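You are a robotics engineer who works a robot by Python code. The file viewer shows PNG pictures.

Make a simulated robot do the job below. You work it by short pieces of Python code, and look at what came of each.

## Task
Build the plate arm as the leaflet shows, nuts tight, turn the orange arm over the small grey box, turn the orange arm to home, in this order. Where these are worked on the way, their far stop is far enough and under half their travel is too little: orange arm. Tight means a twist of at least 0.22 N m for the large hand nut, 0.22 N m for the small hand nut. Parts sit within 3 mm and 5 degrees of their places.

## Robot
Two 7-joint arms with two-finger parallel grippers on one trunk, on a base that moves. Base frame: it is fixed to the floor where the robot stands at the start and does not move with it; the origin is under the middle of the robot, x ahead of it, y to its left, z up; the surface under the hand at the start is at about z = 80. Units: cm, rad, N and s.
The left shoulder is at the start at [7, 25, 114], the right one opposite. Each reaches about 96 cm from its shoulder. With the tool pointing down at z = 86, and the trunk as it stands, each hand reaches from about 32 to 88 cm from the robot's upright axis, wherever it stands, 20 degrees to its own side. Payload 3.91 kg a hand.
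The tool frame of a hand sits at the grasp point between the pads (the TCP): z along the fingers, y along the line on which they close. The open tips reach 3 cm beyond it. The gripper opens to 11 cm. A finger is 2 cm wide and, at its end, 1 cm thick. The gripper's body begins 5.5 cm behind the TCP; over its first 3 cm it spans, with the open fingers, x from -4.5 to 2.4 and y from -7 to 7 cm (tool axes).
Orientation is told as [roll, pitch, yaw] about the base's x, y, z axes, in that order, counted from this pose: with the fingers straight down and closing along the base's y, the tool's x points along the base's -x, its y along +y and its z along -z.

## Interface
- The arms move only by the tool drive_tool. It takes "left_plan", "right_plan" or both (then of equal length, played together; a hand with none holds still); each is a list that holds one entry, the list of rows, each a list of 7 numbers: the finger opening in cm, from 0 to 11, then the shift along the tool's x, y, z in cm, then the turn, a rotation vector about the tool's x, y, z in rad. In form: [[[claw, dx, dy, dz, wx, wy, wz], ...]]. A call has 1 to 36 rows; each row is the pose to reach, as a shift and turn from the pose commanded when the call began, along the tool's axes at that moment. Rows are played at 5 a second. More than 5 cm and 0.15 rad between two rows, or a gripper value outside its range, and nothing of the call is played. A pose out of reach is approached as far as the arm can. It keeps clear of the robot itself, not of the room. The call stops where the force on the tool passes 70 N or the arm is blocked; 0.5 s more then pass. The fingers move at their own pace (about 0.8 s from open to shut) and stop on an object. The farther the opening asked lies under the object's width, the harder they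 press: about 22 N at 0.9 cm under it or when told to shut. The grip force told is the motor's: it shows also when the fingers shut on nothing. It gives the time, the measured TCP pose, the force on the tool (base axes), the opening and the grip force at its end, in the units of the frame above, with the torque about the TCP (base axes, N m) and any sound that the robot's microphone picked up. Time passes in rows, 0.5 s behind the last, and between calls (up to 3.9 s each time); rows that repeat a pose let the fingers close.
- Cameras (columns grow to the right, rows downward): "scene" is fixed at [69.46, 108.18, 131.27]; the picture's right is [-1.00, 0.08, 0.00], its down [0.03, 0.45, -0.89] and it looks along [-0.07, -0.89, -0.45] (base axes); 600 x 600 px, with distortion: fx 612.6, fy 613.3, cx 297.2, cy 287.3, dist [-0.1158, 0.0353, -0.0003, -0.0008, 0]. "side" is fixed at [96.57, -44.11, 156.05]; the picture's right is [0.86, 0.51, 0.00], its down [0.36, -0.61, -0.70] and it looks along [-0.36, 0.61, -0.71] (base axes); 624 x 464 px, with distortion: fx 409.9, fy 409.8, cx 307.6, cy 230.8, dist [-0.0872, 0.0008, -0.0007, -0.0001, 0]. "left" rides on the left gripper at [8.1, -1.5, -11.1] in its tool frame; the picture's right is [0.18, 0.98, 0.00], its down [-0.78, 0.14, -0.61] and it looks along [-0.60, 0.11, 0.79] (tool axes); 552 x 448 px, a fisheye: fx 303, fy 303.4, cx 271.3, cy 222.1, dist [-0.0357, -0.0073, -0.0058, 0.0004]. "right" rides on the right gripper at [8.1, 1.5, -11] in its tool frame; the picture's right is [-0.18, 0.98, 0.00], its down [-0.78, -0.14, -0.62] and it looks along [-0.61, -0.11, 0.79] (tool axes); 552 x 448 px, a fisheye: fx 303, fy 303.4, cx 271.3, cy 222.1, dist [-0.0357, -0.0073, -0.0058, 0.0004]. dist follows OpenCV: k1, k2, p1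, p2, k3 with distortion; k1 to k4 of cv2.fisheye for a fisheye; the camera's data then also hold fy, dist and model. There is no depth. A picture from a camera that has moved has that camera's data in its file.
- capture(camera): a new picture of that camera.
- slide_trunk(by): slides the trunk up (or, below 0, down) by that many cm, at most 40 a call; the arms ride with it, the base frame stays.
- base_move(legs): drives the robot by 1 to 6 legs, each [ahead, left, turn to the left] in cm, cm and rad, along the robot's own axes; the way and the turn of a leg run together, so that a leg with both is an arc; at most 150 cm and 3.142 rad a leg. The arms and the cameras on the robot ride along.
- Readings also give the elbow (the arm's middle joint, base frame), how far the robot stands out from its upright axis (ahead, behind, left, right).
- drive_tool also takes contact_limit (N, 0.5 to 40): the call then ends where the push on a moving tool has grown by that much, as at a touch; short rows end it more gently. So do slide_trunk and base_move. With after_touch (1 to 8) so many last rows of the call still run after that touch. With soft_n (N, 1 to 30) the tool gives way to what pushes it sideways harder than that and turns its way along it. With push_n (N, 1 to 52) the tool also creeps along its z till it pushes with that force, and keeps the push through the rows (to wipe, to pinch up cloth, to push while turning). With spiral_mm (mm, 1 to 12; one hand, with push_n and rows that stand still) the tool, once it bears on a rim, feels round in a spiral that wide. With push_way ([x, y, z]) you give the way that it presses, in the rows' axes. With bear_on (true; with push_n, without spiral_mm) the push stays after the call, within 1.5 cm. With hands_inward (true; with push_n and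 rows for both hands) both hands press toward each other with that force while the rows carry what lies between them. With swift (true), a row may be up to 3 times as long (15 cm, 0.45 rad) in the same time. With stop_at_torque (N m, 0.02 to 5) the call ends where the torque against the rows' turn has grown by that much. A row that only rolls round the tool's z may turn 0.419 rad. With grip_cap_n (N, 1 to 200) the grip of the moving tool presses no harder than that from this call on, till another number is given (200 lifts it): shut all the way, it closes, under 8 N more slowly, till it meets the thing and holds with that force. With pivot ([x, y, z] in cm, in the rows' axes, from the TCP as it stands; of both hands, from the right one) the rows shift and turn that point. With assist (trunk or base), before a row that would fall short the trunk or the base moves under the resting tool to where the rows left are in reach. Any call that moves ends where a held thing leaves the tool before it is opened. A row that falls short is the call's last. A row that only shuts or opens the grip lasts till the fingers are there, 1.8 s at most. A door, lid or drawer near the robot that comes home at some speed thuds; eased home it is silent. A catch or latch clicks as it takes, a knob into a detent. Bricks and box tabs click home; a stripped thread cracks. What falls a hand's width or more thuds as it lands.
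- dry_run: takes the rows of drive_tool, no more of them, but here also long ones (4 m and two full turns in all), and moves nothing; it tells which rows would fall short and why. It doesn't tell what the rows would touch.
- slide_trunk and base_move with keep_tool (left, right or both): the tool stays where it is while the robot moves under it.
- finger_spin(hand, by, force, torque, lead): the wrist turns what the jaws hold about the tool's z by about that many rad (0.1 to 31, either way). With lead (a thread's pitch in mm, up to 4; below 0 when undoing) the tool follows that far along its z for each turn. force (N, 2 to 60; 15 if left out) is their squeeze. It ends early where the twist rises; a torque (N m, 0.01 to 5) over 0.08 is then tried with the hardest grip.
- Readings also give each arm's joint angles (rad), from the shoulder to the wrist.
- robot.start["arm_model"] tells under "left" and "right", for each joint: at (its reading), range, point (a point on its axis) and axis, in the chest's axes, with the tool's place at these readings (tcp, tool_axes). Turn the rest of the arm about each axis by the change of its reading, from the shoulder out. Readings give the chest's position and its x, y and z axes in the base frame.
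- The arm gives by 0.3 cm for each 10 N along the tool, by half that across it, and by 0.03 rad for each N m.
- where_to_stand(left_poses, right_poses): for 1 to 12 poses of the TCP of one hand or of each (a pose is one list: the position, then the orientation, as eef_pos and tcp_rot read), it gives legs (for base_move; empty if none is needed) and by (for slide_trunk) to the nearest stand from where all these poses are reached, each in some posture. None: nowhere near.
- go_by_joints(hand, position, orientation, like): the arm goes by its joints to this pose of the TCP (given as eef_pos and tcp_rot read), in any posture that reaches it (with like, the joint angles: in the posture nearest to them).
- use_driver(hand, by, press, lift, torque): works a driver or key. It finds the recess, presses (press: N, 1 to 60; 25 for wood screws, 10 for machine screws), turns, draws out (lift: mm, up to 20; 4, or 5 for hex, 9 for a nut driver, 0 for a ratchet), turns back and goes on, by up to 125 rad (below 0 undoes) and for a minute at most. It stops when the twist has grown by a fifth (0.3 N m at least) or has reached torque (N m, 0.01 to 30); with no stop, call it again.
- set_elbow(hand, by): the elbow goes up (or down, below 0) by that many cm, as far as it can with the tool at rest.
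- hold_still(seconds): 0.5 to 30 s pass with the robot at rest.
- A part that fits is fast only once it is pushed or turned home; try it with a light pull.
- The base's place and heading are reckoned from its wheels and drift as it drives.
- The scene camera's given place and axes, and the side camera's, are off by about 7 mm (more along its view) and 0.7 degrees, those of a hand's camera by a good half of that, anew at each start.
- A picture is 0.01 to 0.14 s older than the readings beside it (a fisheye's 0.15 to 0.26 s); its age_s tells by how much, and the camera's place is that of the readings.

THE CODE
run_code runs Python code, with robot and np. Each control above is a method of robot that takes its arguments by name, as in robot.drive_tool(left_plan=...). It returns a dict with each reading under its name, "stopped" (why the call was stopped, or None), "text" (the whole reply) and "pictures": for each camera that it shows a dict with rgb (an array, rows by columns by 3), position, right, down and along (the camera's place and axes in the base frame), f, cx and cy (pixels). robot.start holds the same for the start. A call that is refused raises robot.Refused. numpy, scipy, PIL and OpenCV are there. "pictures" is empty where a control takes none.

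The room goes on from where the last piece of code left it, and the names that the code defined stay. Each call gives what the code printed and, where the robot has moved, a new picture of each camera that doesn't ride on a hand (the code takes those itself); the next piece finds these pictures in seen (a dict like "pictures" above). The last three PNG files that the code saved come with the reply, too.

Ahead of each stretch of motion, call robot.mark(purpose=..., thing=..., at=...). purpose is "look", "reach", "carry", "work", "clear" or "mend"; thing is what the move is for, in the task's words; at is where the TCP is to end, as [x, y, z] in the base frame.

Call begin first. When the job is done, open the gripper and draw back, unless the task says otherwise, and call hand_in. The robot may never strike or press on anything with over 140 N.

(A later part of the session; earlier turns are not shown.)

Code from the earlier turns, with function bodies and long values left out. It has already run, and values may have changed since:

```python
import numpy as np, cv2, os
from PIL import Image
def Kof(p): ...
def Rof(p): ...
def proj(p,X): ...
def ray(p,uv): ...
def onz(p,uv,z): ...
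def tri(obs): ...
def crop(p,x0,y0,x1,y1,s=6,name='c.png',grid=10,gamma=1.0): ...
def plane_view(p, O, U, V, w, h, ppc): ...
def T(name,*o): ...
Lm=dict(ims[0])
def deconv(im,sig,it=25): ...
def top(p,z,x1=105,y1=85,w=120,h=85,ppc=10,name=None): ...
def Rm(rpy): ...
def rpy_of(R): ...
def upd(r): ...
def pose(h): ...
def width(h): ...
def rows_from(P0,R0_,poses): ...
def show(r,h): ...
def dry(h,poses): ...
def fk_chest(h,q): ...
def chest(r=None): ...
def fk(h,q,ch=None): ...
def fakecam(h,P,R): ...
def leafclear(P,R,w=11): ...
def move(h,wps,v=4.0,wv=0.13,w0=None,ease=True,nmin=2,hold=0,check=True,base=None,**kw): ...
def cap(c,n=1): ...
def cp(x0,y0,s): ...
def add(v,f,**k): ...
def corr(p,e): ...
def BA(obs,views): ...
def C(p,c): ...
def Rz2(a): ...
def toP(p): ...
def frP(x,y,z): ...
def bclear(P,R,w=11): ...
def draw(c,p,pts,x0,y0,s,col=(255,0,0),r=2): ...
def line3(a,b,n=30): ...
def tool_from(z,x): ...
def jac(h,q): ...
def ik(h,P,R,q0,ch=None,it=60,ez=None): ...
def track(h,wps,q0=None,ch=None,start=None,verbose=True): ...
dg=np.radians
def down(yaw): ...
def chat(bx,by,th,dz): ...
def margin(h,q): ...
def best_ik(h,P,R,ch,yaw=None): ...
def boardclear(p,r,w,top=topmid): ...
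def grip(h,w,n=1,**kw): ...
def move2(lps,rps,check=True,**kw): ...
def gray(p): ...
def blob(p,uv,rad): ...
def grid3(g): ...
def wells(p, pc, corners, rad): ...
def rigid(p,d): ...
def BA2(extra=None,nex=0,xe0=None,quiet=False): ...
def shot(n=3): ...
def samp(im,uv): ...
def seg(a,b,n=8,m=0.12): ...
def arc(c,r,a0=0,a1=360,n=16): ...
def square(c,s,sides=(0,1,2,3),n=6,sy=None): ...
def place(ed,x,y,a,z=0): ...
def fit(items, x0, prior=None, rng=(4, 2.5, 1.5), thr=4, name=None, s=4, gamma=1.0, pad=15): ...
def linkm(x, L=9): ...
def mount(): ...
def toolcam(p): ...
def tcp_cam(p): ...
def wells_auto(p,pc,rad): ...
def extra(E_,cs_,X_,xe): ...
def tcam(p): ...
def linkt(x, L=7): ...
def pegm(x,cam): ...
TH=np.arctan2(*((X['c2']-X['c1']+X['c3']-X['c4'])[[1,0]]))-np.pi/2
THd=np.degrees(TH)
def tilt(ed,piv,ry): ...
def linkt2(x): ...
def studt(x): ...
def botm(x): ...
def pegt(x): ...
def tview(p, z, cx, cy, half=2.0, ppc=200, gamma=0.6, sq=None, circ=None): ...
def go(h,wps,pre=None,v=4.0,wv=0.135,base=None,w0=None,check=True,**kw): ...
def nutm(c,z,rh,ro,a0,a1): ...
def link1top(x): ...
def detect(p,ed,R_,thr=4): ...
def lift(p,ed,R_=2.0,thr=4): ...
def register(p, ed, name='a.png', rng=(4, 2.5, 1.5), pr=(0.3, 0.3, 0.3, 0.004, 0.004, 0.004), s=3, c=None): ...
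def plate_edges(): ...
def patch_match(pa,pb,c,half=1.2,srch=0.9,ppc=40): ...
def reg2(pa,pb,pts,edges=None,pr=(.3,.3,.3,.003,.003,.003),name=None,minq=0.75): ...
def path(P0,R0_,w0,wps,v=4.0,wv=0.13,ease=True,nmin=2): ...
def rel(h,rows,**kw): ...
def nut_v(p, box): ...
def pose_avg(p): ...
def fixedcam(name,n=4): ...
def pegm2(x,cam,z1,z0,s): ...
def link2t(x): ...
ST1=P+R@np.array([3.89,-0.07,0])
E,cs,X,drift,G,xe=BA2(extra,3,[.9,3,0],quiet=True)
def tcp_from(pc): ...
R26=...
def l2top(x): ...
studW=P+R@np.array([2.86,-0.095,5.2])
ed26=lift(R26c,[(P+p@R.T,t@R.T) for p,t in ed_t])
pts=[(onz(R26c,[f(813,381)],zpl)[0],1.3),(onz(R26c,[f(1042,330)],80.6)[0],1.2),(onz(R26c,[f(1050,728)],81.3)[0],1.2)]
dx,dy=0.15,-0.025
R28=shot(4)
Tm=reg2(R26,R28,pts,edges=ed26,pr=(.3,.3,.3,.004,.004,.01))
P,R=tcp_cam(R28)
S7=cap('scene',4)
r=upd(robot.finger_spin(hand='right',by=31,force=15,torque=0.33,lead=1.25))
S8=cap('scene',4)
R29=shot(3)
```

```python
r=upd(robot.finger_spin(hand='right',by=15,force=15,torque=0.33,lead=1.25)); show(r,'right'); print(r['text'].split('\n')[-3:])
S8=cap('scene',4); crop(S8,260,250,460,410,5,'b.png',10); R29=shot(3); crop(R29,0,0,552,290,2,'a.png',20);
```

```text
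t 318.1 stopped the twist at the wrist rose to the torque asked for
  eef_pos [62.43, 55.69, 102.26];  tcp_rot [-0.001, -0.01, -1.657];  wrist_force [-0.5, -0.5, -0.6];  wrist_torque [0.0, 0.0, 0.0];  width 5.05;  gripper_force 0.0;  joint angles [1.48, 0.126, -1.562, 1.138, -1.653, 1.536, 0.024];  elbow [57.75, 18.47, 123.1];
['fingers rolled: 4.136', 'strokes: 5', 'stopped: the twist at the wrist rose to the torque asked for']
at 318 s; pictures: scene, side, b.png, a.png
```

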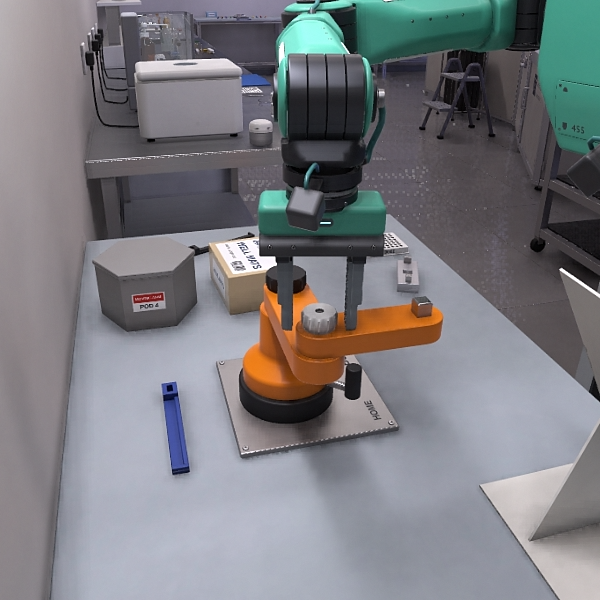

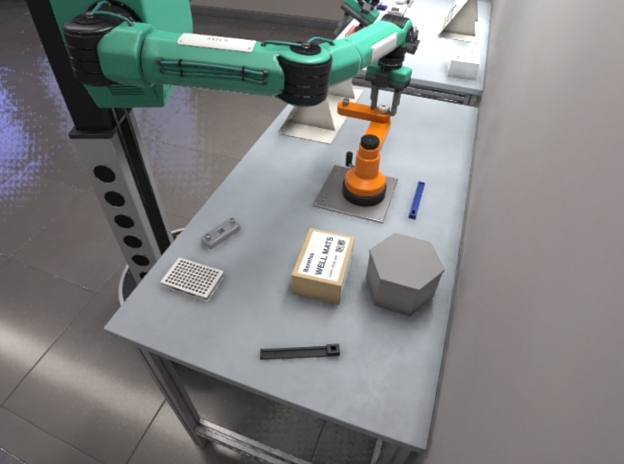

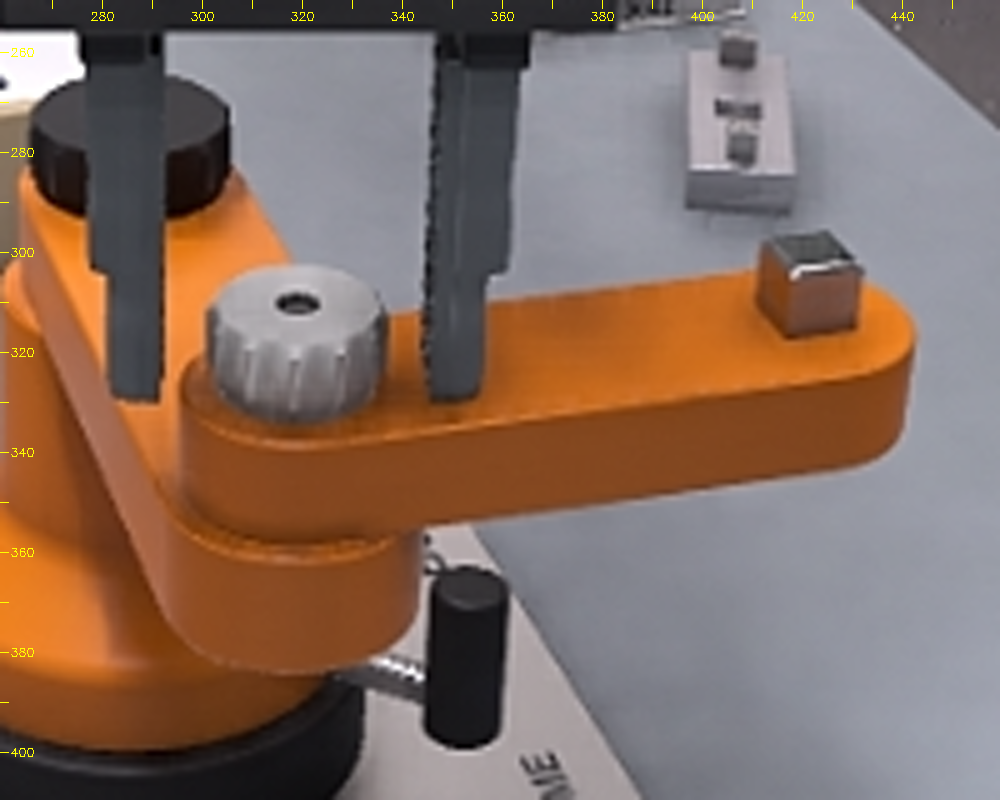

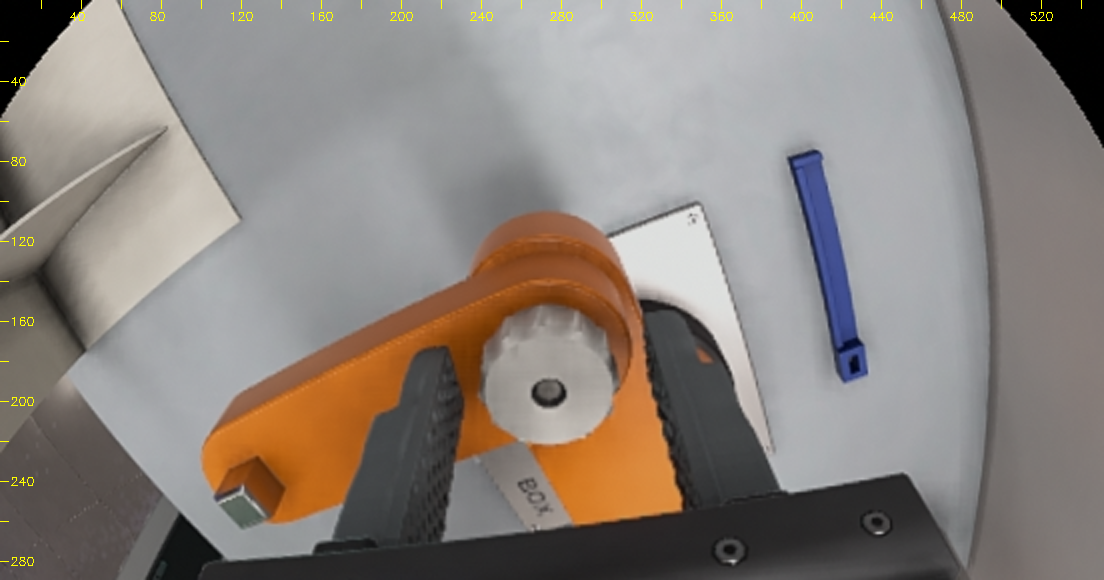

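```python
print(X['ch'])
Dn=fixedcam('side',6); Sn=fixedcam('scene',6)
def wview(p,c,z,half=7,ppc=45):
    return plane_view(p,(c[0]+half,c[1]+half,z),(0,-1,0),(-1,0,0),2*half,2*half,ppc)
Ld0=dict(cs['L0']); Ld0['rgb']=deconv(Lm['rgb'],1.1,20)
Image.fromarray(np.concatenate([wview(Dn,X['ch'],81.65),wview(Ld0,X['ch'],81.65)],1)).save('a.png')
def barm(x): return place(square((0,0,0),x[3],sy=x[4],n=10),x[0],x[1],x[2],81.65)
xc=fit([(cs['L0'],barm)],[X['ch'][0],X['ch'][1],dg(72),11,3.6],None,rng=(4,2.5,1.5),name='b.png',s=8); print(np.degrees(xc[2]))
dc=np.array([np.cos(xc[2]),np.sin(xc[2]),0]); G3=np.r_[X['ch'][:2],83.25]-2.0*dc; yaw3=np.degrees(xc[2])-180
P,R=pose('right')
wps=[(P+[0,0,3.2],R,5.2),((59,40,105),down(-98),5.5),((52,17,97),down(-104),5.8),(G3+[3,0.5,5.5],down(yaw3),5.8),(G3+[0.3,0,2.6],down(yaw3),5.8),(G3,down(yaw3),5.8)]
track('right',wps); print(dry('right',[(np.array(p,float),r,w) for p,r,w in wps]))
```

```text
[39.75549391  8.28098941 81.64893867]
fit [39.721  8.397  1.343  9.951  3.753] med px 0.1 n ['36/40']
76.93317301722868
[ 62.4  55.7 105.5] err 0.0 [ 1.52  0.12 -1.54  1.12 -1.63  1.58  0.02] elbow [ 58.  19. 125.] wrist [ 62.  56. 124.]
[ 59.  40. 105.] err 0.0 [ 1.49  0.53 -1.54  1.73 -1.64  1.57  0.26] elbow [ 61.   3. 124.] wrist [ 59.  40. 124.]
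[52. 17. 97.] err 0.0 [ 1.33  1.12 -1.65  2.29 -1.85  1.42  0.37] elbow [ 55. -19. 122.] wrist [ 52.  17. 116.]
[42.3  6.8 88.8] err 0.0 [ 1.08  1.35 -1.85  2.49 -2.27  1.23  0.43] elbow [ 48. -27. 121.] wrist [ 42.   7. 108.]
[39.6  6.3 85.8] err 0.0 [ 0.99  1.31 -1.91  2.48 -2.42  1.2   0.52] elbow [ 48. -26. 120.] wrist [ 40.   6. 105.]
[39.3  6.3 83.2] err 0.0 [ 0.95  1.27 -1.93  2.43 -2.48  1.16  0.55] elbow [ 49. -26. 118.] wrist [ 39.   6. 102.]
every row is in reach
at 318 s; pictures: scene, side, a.png, b.png
```

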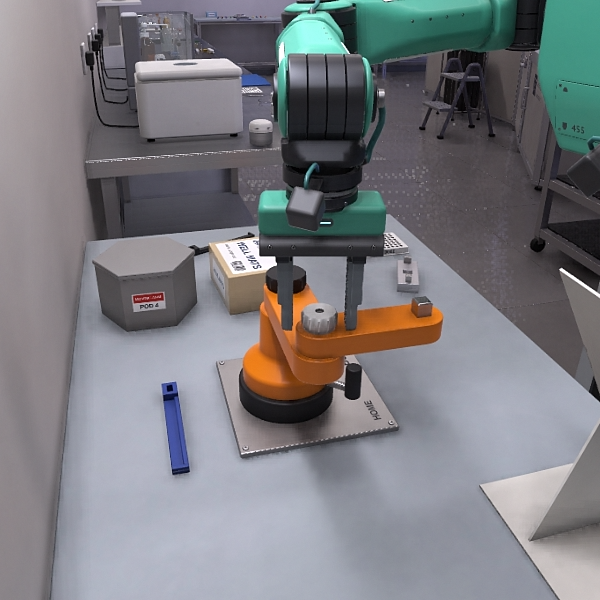

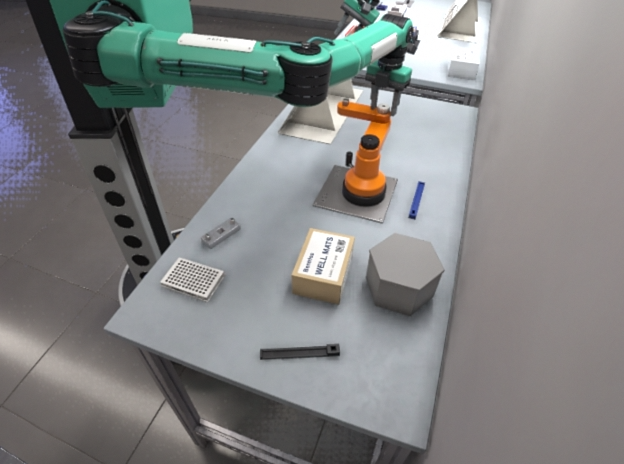

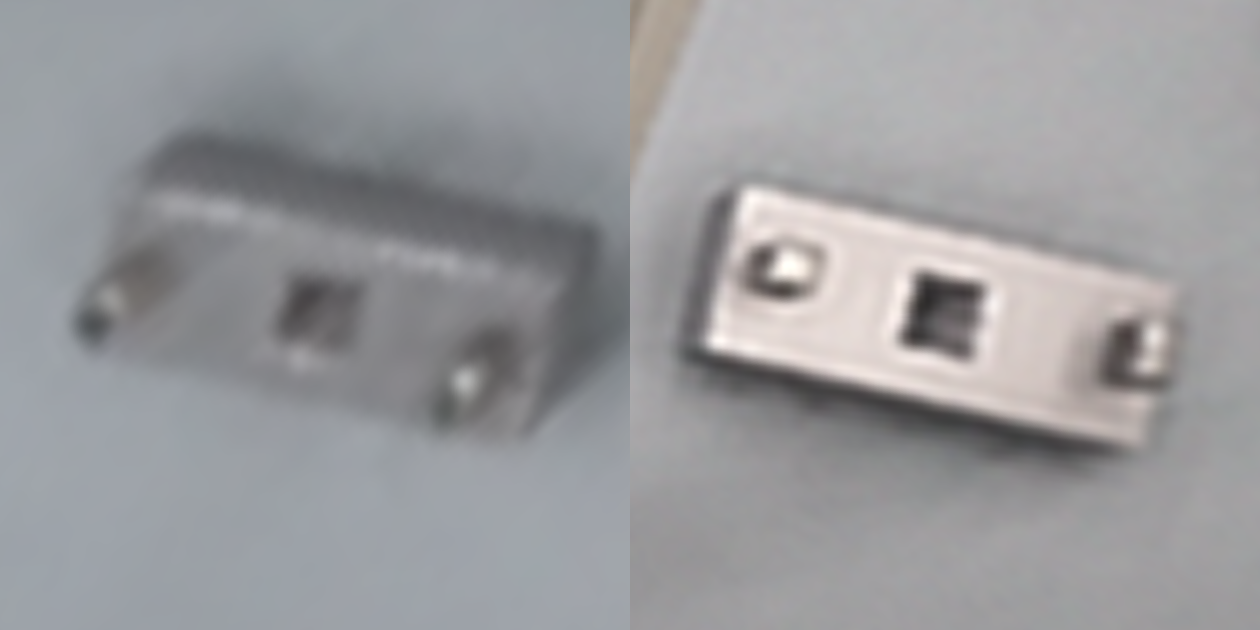

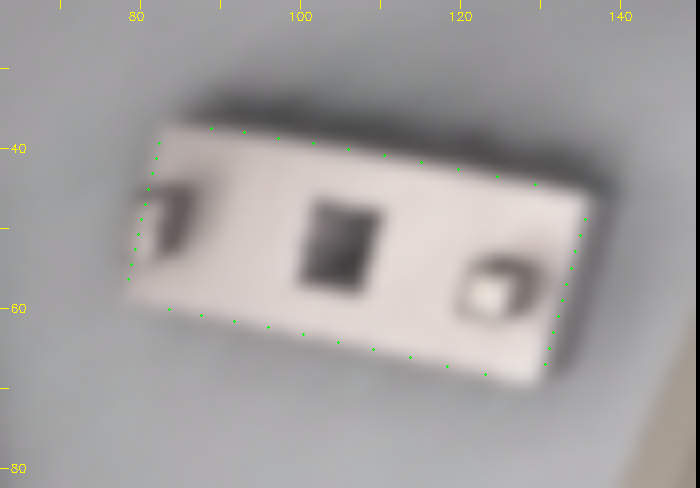

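```python
robot.mark(purpose='reach',thing='grey crossbar',at=G3.round(1).tolist())
wps=[(P+[0,0,3.2],R,5.1),((59,40,105),down(-98),5.6),((52,17,97),down(-102),5.6),(G3+[2.2,0.4,4.6],down(yaw3),5.6)]
r=go('right',wps,v=4.2,w0=5.1)
R30=shot(4); crop(R30,130,0,420,290,4,'a.png',10);
```

```text
t 323.3 stopped None
  eef_pos [41.74, 6.51, 87.69];  tcp_rot [0.001, 0.001, -1.793];  wrist_force [0.9, 0.3, -0.8];  wrist_torque [-0.03, -0.03, -0.01];  width 5.58;  gripper_force 0.0;  joint angles [0.983, 1.34, -1.806, 2.48, -2.334, 1.222, 0.445];  elbow [47.58, -27.5, 120.85];
at 323 s; pictures: scene, side, a.png
```

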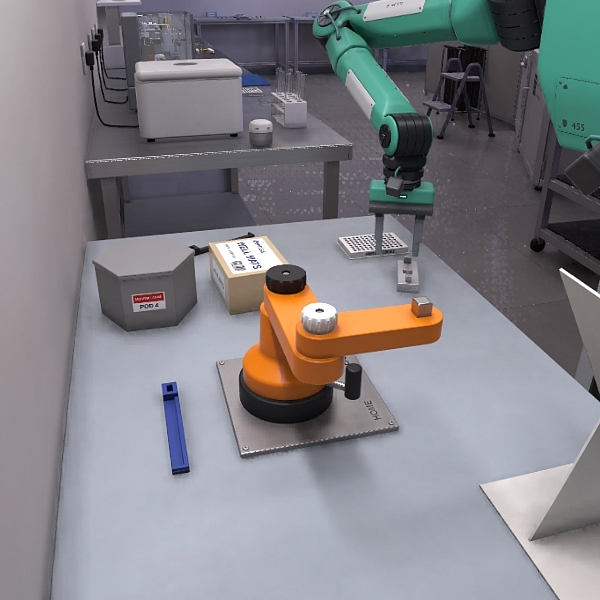

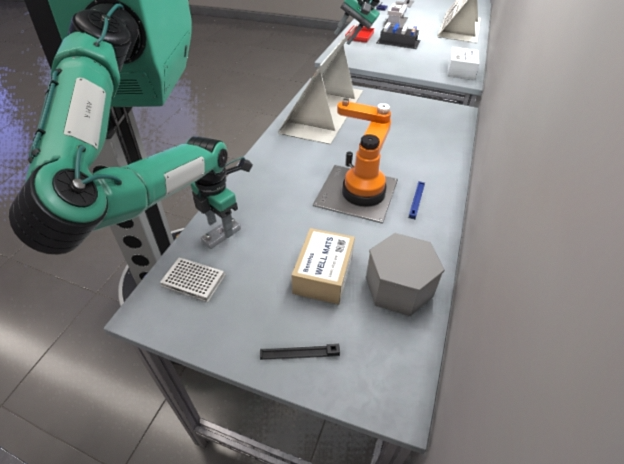

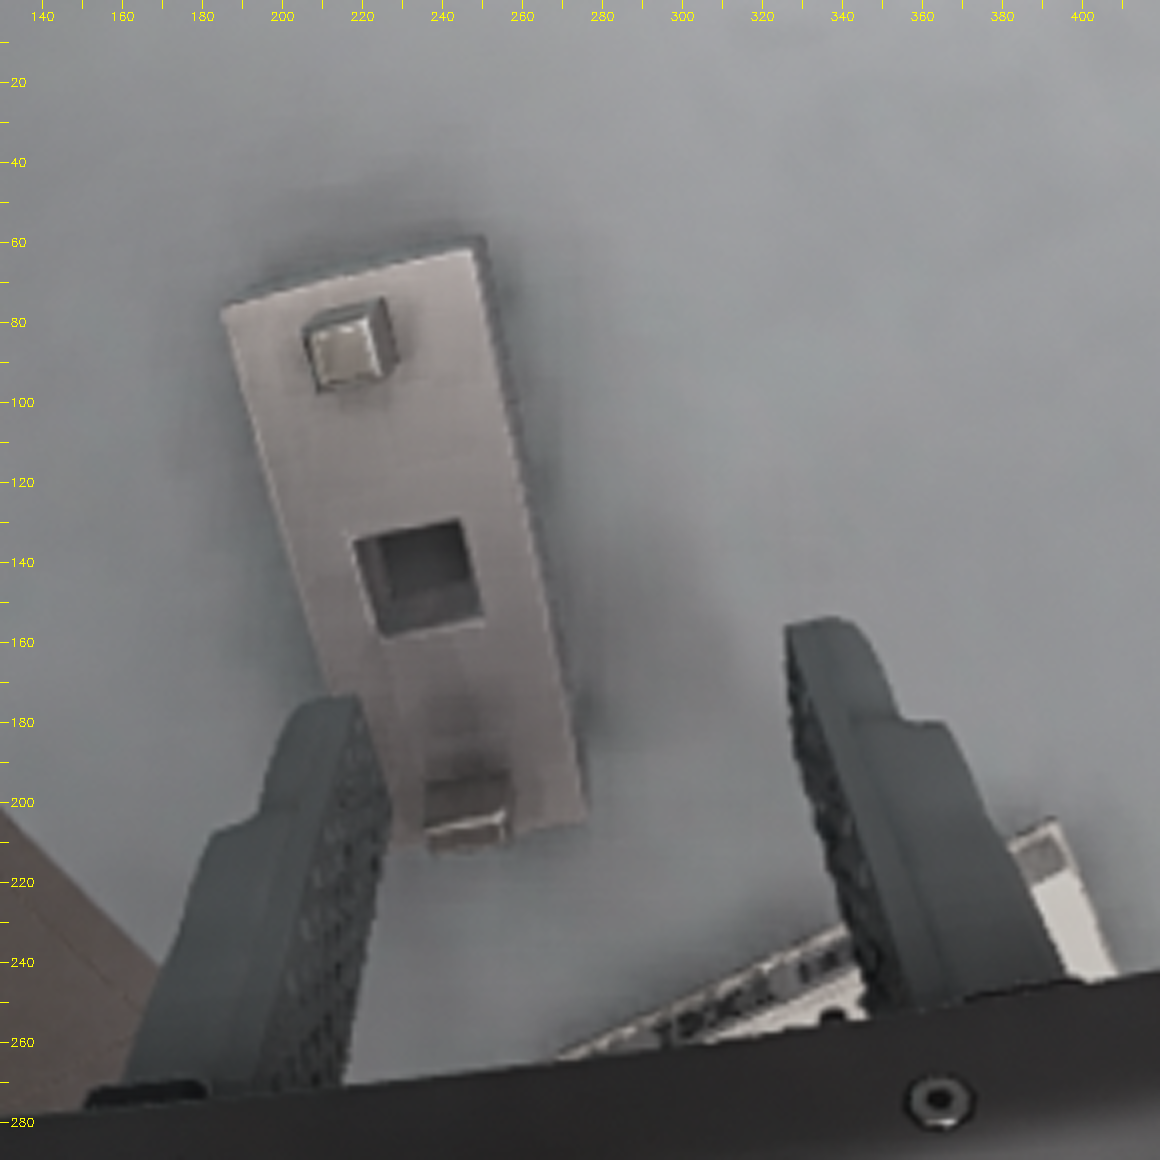

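```python
P,R=pose_avg(R30); tc=tcam(R30); z=P[2]-81.6; f=cp(130,0,4); s_=onz(tc,[f(420,578)],z)[0]; print(P,z,s_)
def bart(x,z,far=True):
    w,L=x[4],x[5]
    ed=square((0,0,0),x[3])+[seg((L/2,-w/2,0),(L/2,w/2,0),8),seg((1.5,w/2,0),(L/2,w/2,0),8),seg((1.5,-w/2,0),(L/2,-w/2,0),8)]
    if far: ed+=[seg((-L/2,w/2,0),(1.5,w/2,0),8),seg((-L/2,1.0,0),(-L/2,w/2,0),3)]
    return place(ed,x[0],x[1],x[2],z)
xt=fit([(tc,lambda x:bart(x,z))],[s_[0],s_[1],0,1.7,3.7,10],None,rng=(3,2,1.2),name='a.png',s=5)
print(onz(tc,[f(303,332),f(369,315),f(381,378),f(319,392),f(426,826),f(503,812),f(508,840),f(431,853)],z-1.2).round(2))
hW=P+R@np.r_[xt[:2],z]; yaw3=np.degrees(rpy_of(R)[2]-xt[2]); Rt=down(yaw3); G3=hW-Rt@np.array([2.0,0,0]); G3[2]=83.25; print(G3,yaw3)
r=move('right',[(G3+[0.25,0,2.5],Rt,5.6),(G3,Rt,5.6)],v=1.0,base=(P,R),contact_limit=8)
if r and not r['stopped']:
    r=grip('right',0); R31=shot(4)
    xt3=fit([(tcam(R31),lambda x:bart(np.r_[x[:3],xt[3:]],x[3],False))],[2.0,0,0,1.6],None,rng=(4,2,1.2),name='b.png',s=5)
```

```text
[41.73735199  6.59127438 87.64497362] 6.044973617889582 [ 1.23279836 -2.21917652  6.04497362]
fit [ 1.213e+00 -2.247e+00 -1.000e-03  1.693e+00  3.695e+00  9.783e+00] med px 0.11 n ['59/59']
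[[ 5.61 -2.71  4.84]
 [ 5.63 -1.79  4.84]
 [ 4.72 -1.83  4.84]
 [ 4.72 -2.7   4.84]
 [-2.5  -2.91  4.84]
 [-2.47 -1.63  4.84]
 [-3.02 -1.67  4.84]
 [-3.04 -2.96  4.84]]
[39.37966844  6.31616143 83.25      ] -102.66317525029784
t 326.2 stopped None
  eef_pos [39.41, 6.31, 83.16];  tcp_rot [0.001, 0.001, -1.793];  wrist_force [-0.1, 0.0, -0.2];  wrist_torque [-0.02, 0.01, 0.01];  width 5.58;  gripper_force 0.1;  joint angles [0.92, 1.274, -1.906, 2.435, -2.489, 1.169, 0.545];  elbow [48.41, -25.84, 118.21];
t 327.1 stopped None
  eef_pos [39.4, 6.35, 83.18];  tcp_rot [-0.002, 0.003, -1.795];  wrist_force [-0.4, -1.4, 2.5];  wrist_torque [-0.1, -0.03, -0.03];  width 3.73;  gripper_force 21.9;  joint angles [0.92, 1.276, -1.904, 2.435, -2.489, 1.166, 0.545];  elbow [48.41, -25.84, 118.21];
fit [ 1.916  0.011 -0.004  1.625] med px 0.25 n ['48/48']
at 327 s; pictures: scene, side, a.png, b.png
```

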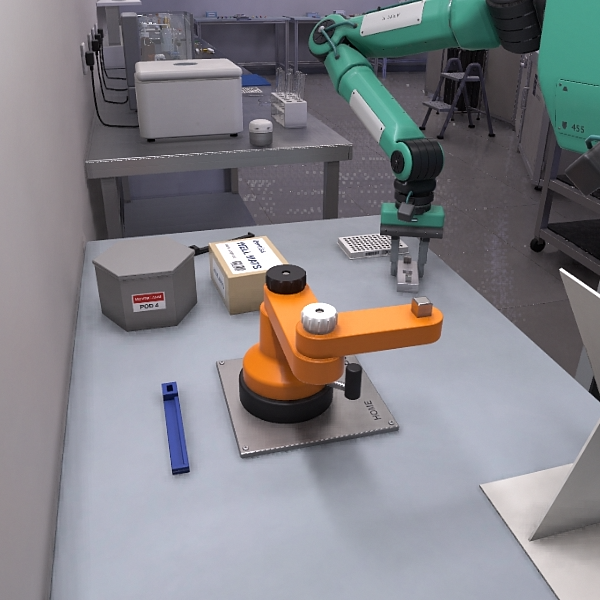

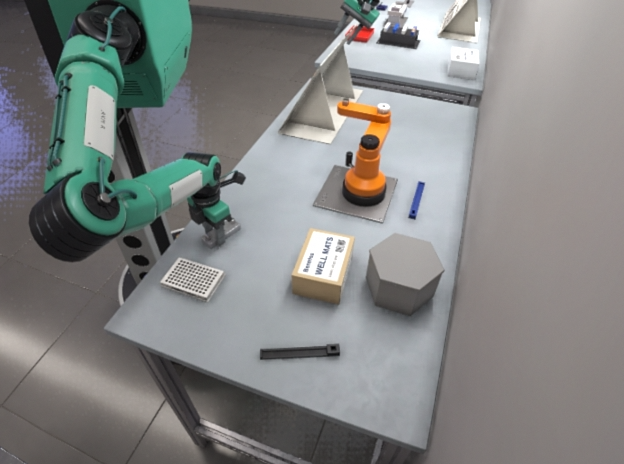

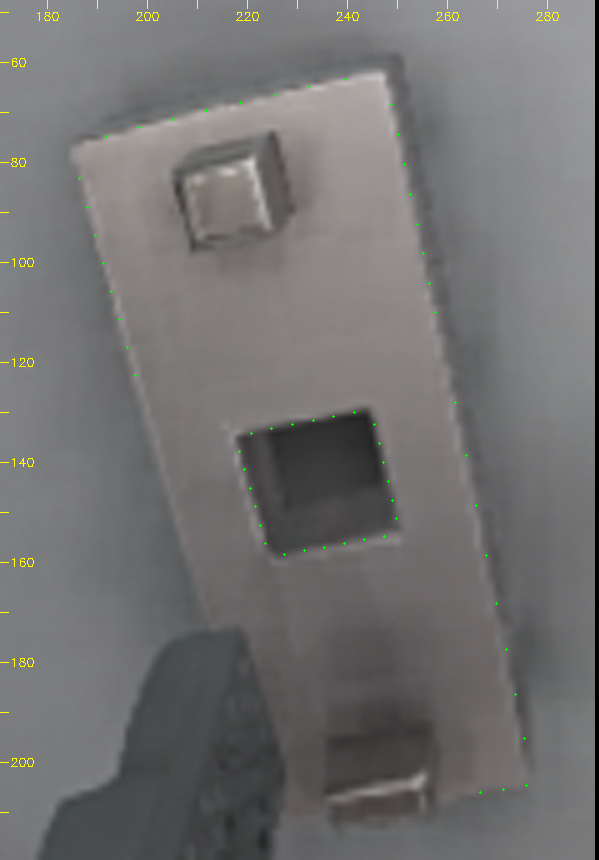

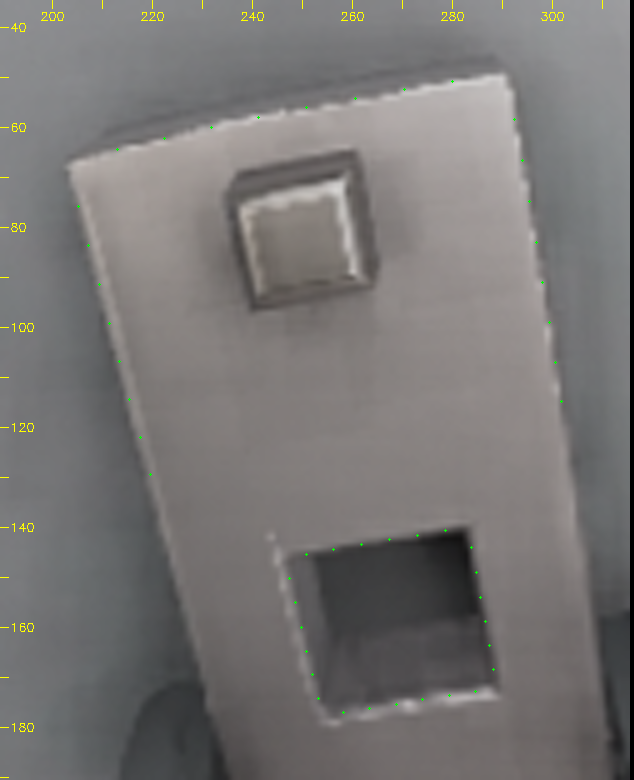

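```python
Sn,Dn=fixedcam('scene'),fixedcam('side')
def pegm3(x,cam,z1,s):
    if cam=='S': ed=square((0,0,0),s,(0,1))+[seg((-s/2,s/2,0),(-s/2,s/2,z1)),seg((s/2,-s/2,0),(s/2,-s/2,z1))]+square((0,0,z1),s,(3,))
    else: ed=square((0,0,0),s,(3,))+[seg((-s/2,-s/2,0),(-s/2,-s/2,z1)),seg((s/2,s/2,0),(s/2,s/2,z1))]
    return place(ed,x[0],x[1],x[2],x[3])
g=frP(-11,14,0)
xp=fit([(Sn,lambda x:pegm3(x,'S',x[4],1.58)),(Dn,lambda x:pegm3(x,'D',x[4],1.58))],[g[0],g[1],TH,98.95,1.5],[.5,.3,.02,.1,.2],rng=(3,2,1.2),name='b.png',s=10,pad=22)
print(toP([xp[0],xp[1],0]))
# the same from the hand picture after tightening
Pq,Rq=pose_avg(R29); tc=tcam(R29); f=cp(0,0,2); zt=Pq[2]-100.45
q=onz(tc,[f(215,497),f(243,484),f(270,516),f(241,530)],zt); print(toP(Pq+q.mean(0)@Rq.T), toP(Pq+onz(tc,[f(548,393)],Pq[2]-100.75)[0]@Rq.T))
```

```text
fit [51.446 53.922  0.171 98.971  1.457] med px 0.1 n ['34/34', '22/22']
[[-10.89725469  14.09687169   0.        ]]
[[-10.79476746  14.06307207 100.479839  ]] [[  0.11366286  13.88757584 100.7509796 ]]
at 327 s; pictures: b.png
```

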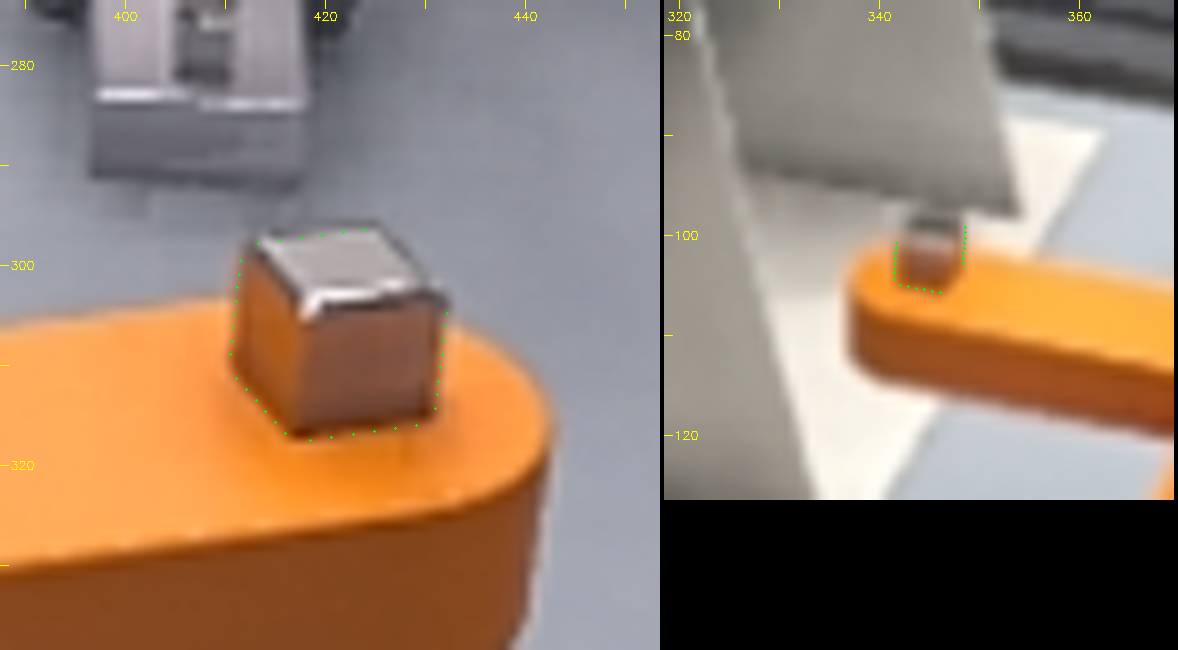

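```python
PG2=frP(-10.87,14.06,100.45); Rt=down(THd-90-0.7); hb=np.array([1.92,0.01,3.25]); tgt=PG2+[0,0,0.5]-Rt@hb; print(tgt)
P,R=pose('right')
robot.mark(purpose='carry',thing='grey crossbar, onto the short link',at=(tgt-[0,0,2]).round(1).tolist())
wps=[(P+[0.7,0,2.6],R,0),((45.5,8,91),down(-101),0),((52,21,102),down(-94),0),((52.3,43,107),down(-84),0),(tgt+[0,-0.3,1.8],Rt,0)]
ps=path(P,R,0,wps,v=4.2)[:-1]+[(tgt+[0,0,z],Rt,0) for z in (1.4,0.8,0.3,0.08,0.0)]
t=dry('right',ps); print(len(ps),t)
if 'every row' in t:
    r=upd(robot.drive_tool(right_plan=[rows_from(P,R,ps)])); show(r,'right')
    R32=shot(6); crop(R32,130,0,420,290,4,'a.png',10)
    zz=pose_avg(R32)[0][2]-100.45; print(zz)
    Image.fromarray(tview(R32,zz,1.92,0.01,1.7,ppc=250,sq=[1.58])).save('b.png')
```

```text
[ 51.76837516  51.99233227 104.2       ]
22 every row is in reach
t 332.7 stopped None
  eef_pos [51.47, 52.05, 104.34];  tcp_rot [0.003, -0.001, -1.413];  wrist_force [-0.1, 0.2, -1.0];  wrist_torque [-0.02, -0.03, 0.02];  width 3.73;  gripper_force 21.5;  joint angles [1.496, 0.208, -1.56, 1.553, -1.648, 1.567, 0.113];  elbow [59.13, 15.42, 123.97];
3.9684033061001713
at 333 s; pictures: scene, side, a.png, b.png
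```

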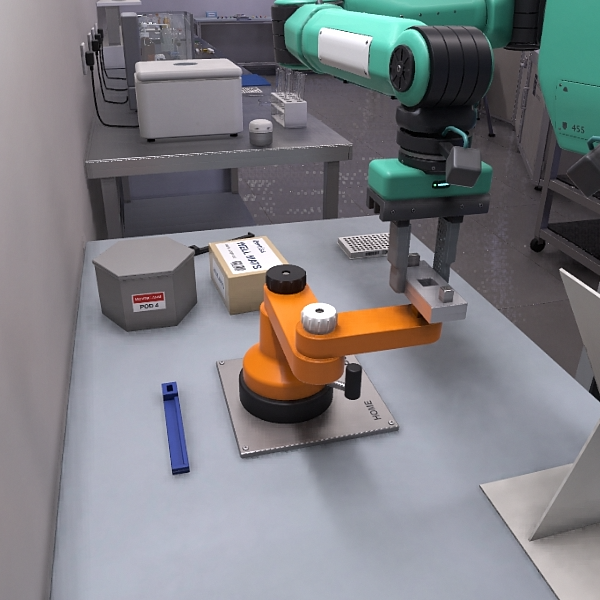

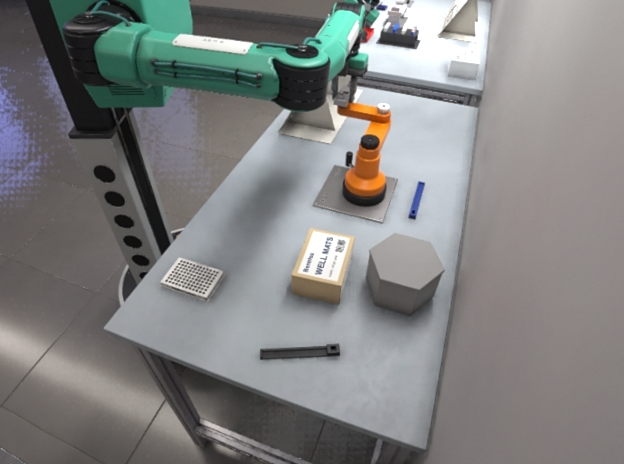

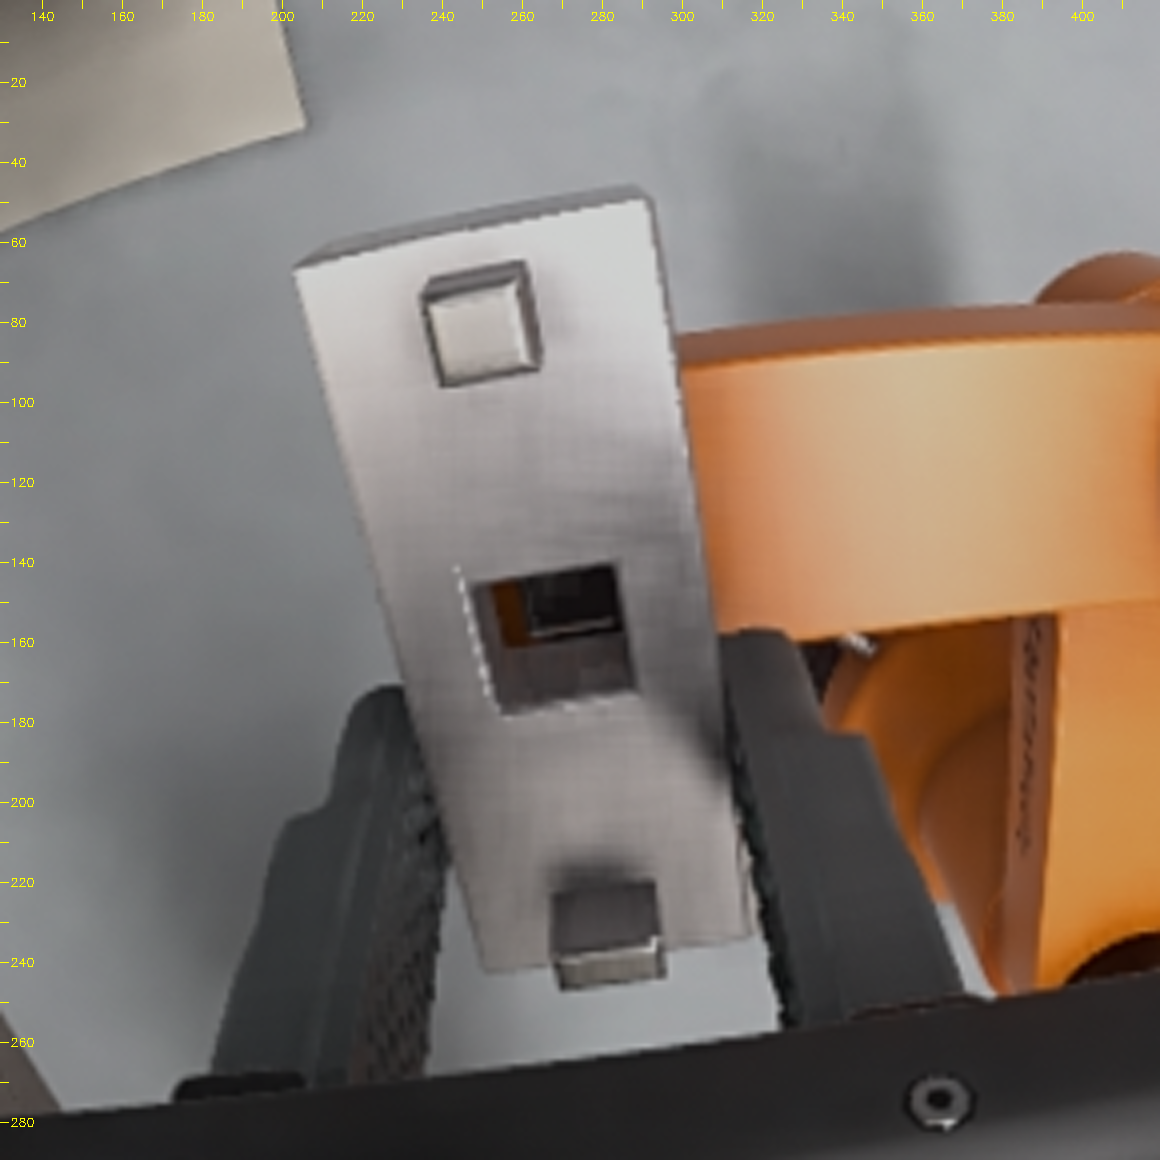

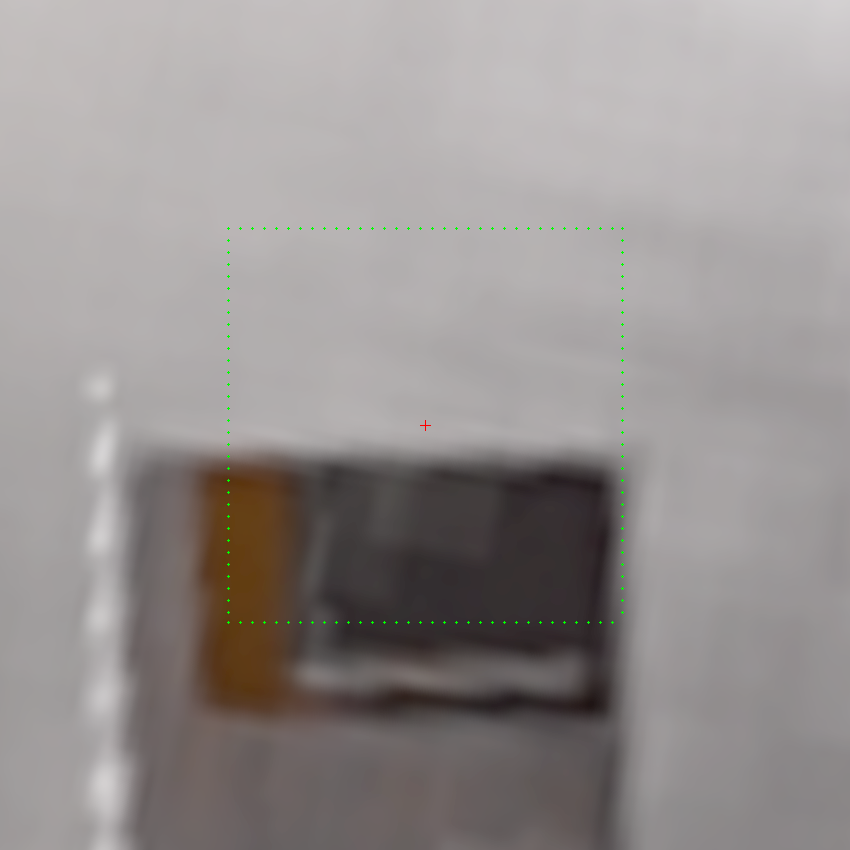

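```python
tc=tcam(R32)
xb=fit([(tc,lambda x:bart(np.r_[x[:3],xt[3:]],x[3],False))],[1.92,0,0,1.62],None,rng=(2,1.2))
xk=fit([(tc,lambda x:place([seg((2.27,2.8,2.28),(2.27,8.5,2.28),14,0),seg((2.22,2.8,0.0),(2.22,9,0.0),14,0),seg((-2.26,4.3,0.04),(-2.26,7.8,0.04),12,0)],x[0],0.25,x[1],x[2]))],[1.68,0,5.4],[1,.1,.15],rng=(2.5,1.5),name='a.png',s=6)
zp=xk[2]-1.47
xq=fit([(tc,lambda x:place([seg((-.79,-.55,0),(-.79,0.3,0),8,0),seg((-.65,-.79,0),(0,-.79,0),8,0)],x[0],x[1],xk[1],zp))],[1.66,0.25],None,rng=(1.2,1),name='b.png',s=14)
```

```text
fit [ 1.902  0.009 -0.003  1.644] med px 0.19 n ['46/48']
fit [1.713e+00 1.000e-03 5.416e+00] med px 0.1 n ['40/40']
fit [1.661 0.245] med px 0.12 n ['14/16']
at 333 s; pictures: a.png, b.png
```

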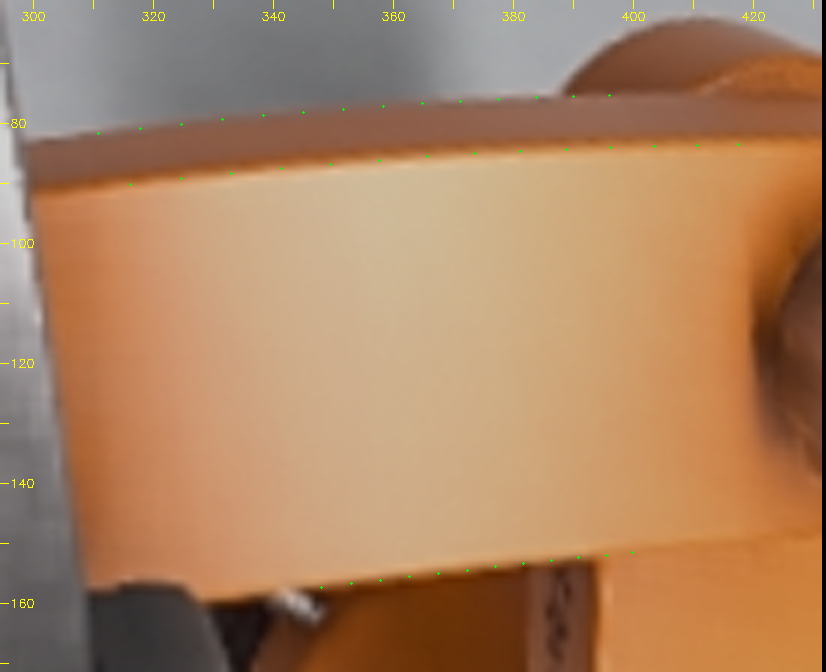

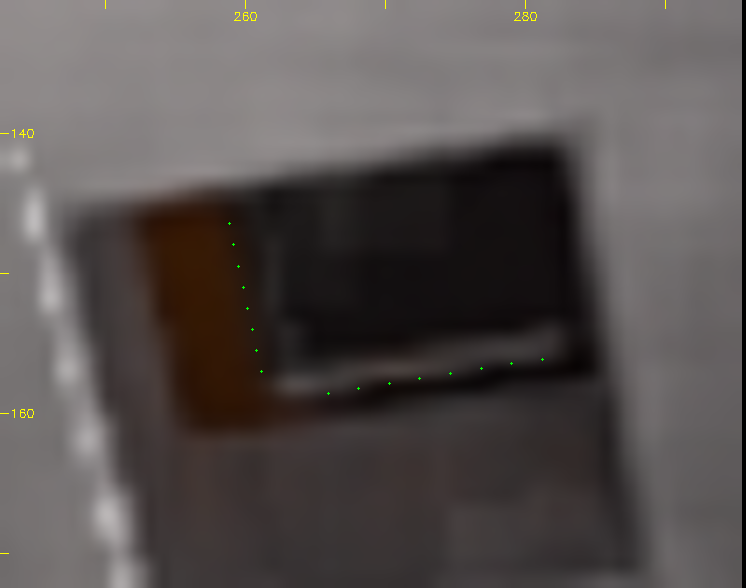

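```python
dx,dy,da=-0.22,0.235,0.004
r=rel('right',[[0,dx*0.7,dy*0.7,0.05,0,0,da]]+[[0,dx,dy,z,0,0,da] for z in (0.2,0.38,0.55,0.72,0.9,1.15,1.45,1.75,2.0,2.2,2.35,2.5)],contact_limit=6)
R33=shot(6); zz=pose_avg(R33)[0][2]-100.45; print(zz)
crop(R33,130,0,420,290,4,'a.png',10); Image.fromarray(tview(R33,zz,1.91,0.01,1.7,ppc=250,sq=[1.58])).save('b.png')
```

```text
t 334.9 stopped stopped in row 9 (right hand): the force on the tool changed by as much as was asked; the commanded pose now lies on the row's line, as far along as the tool got
  eef_pos [51.79, 51.89, 103.45];  tcp_rot [0.0, 0.001, -1.412];  wrist_force [-1.7, 2.5, -3.6];  wrist_torque [0.01, 0.01, 0.08];  width 3.73;  gripper_force 21.9;  joint angles [1.482, 0.218, -1.567, 1.557, -1.663, 1.55, 0.106];  elbow [58.98, 14.92, 123.52];
3.0002696852377255
at 335 s; pictures: scene, side, a.png, b.png
```

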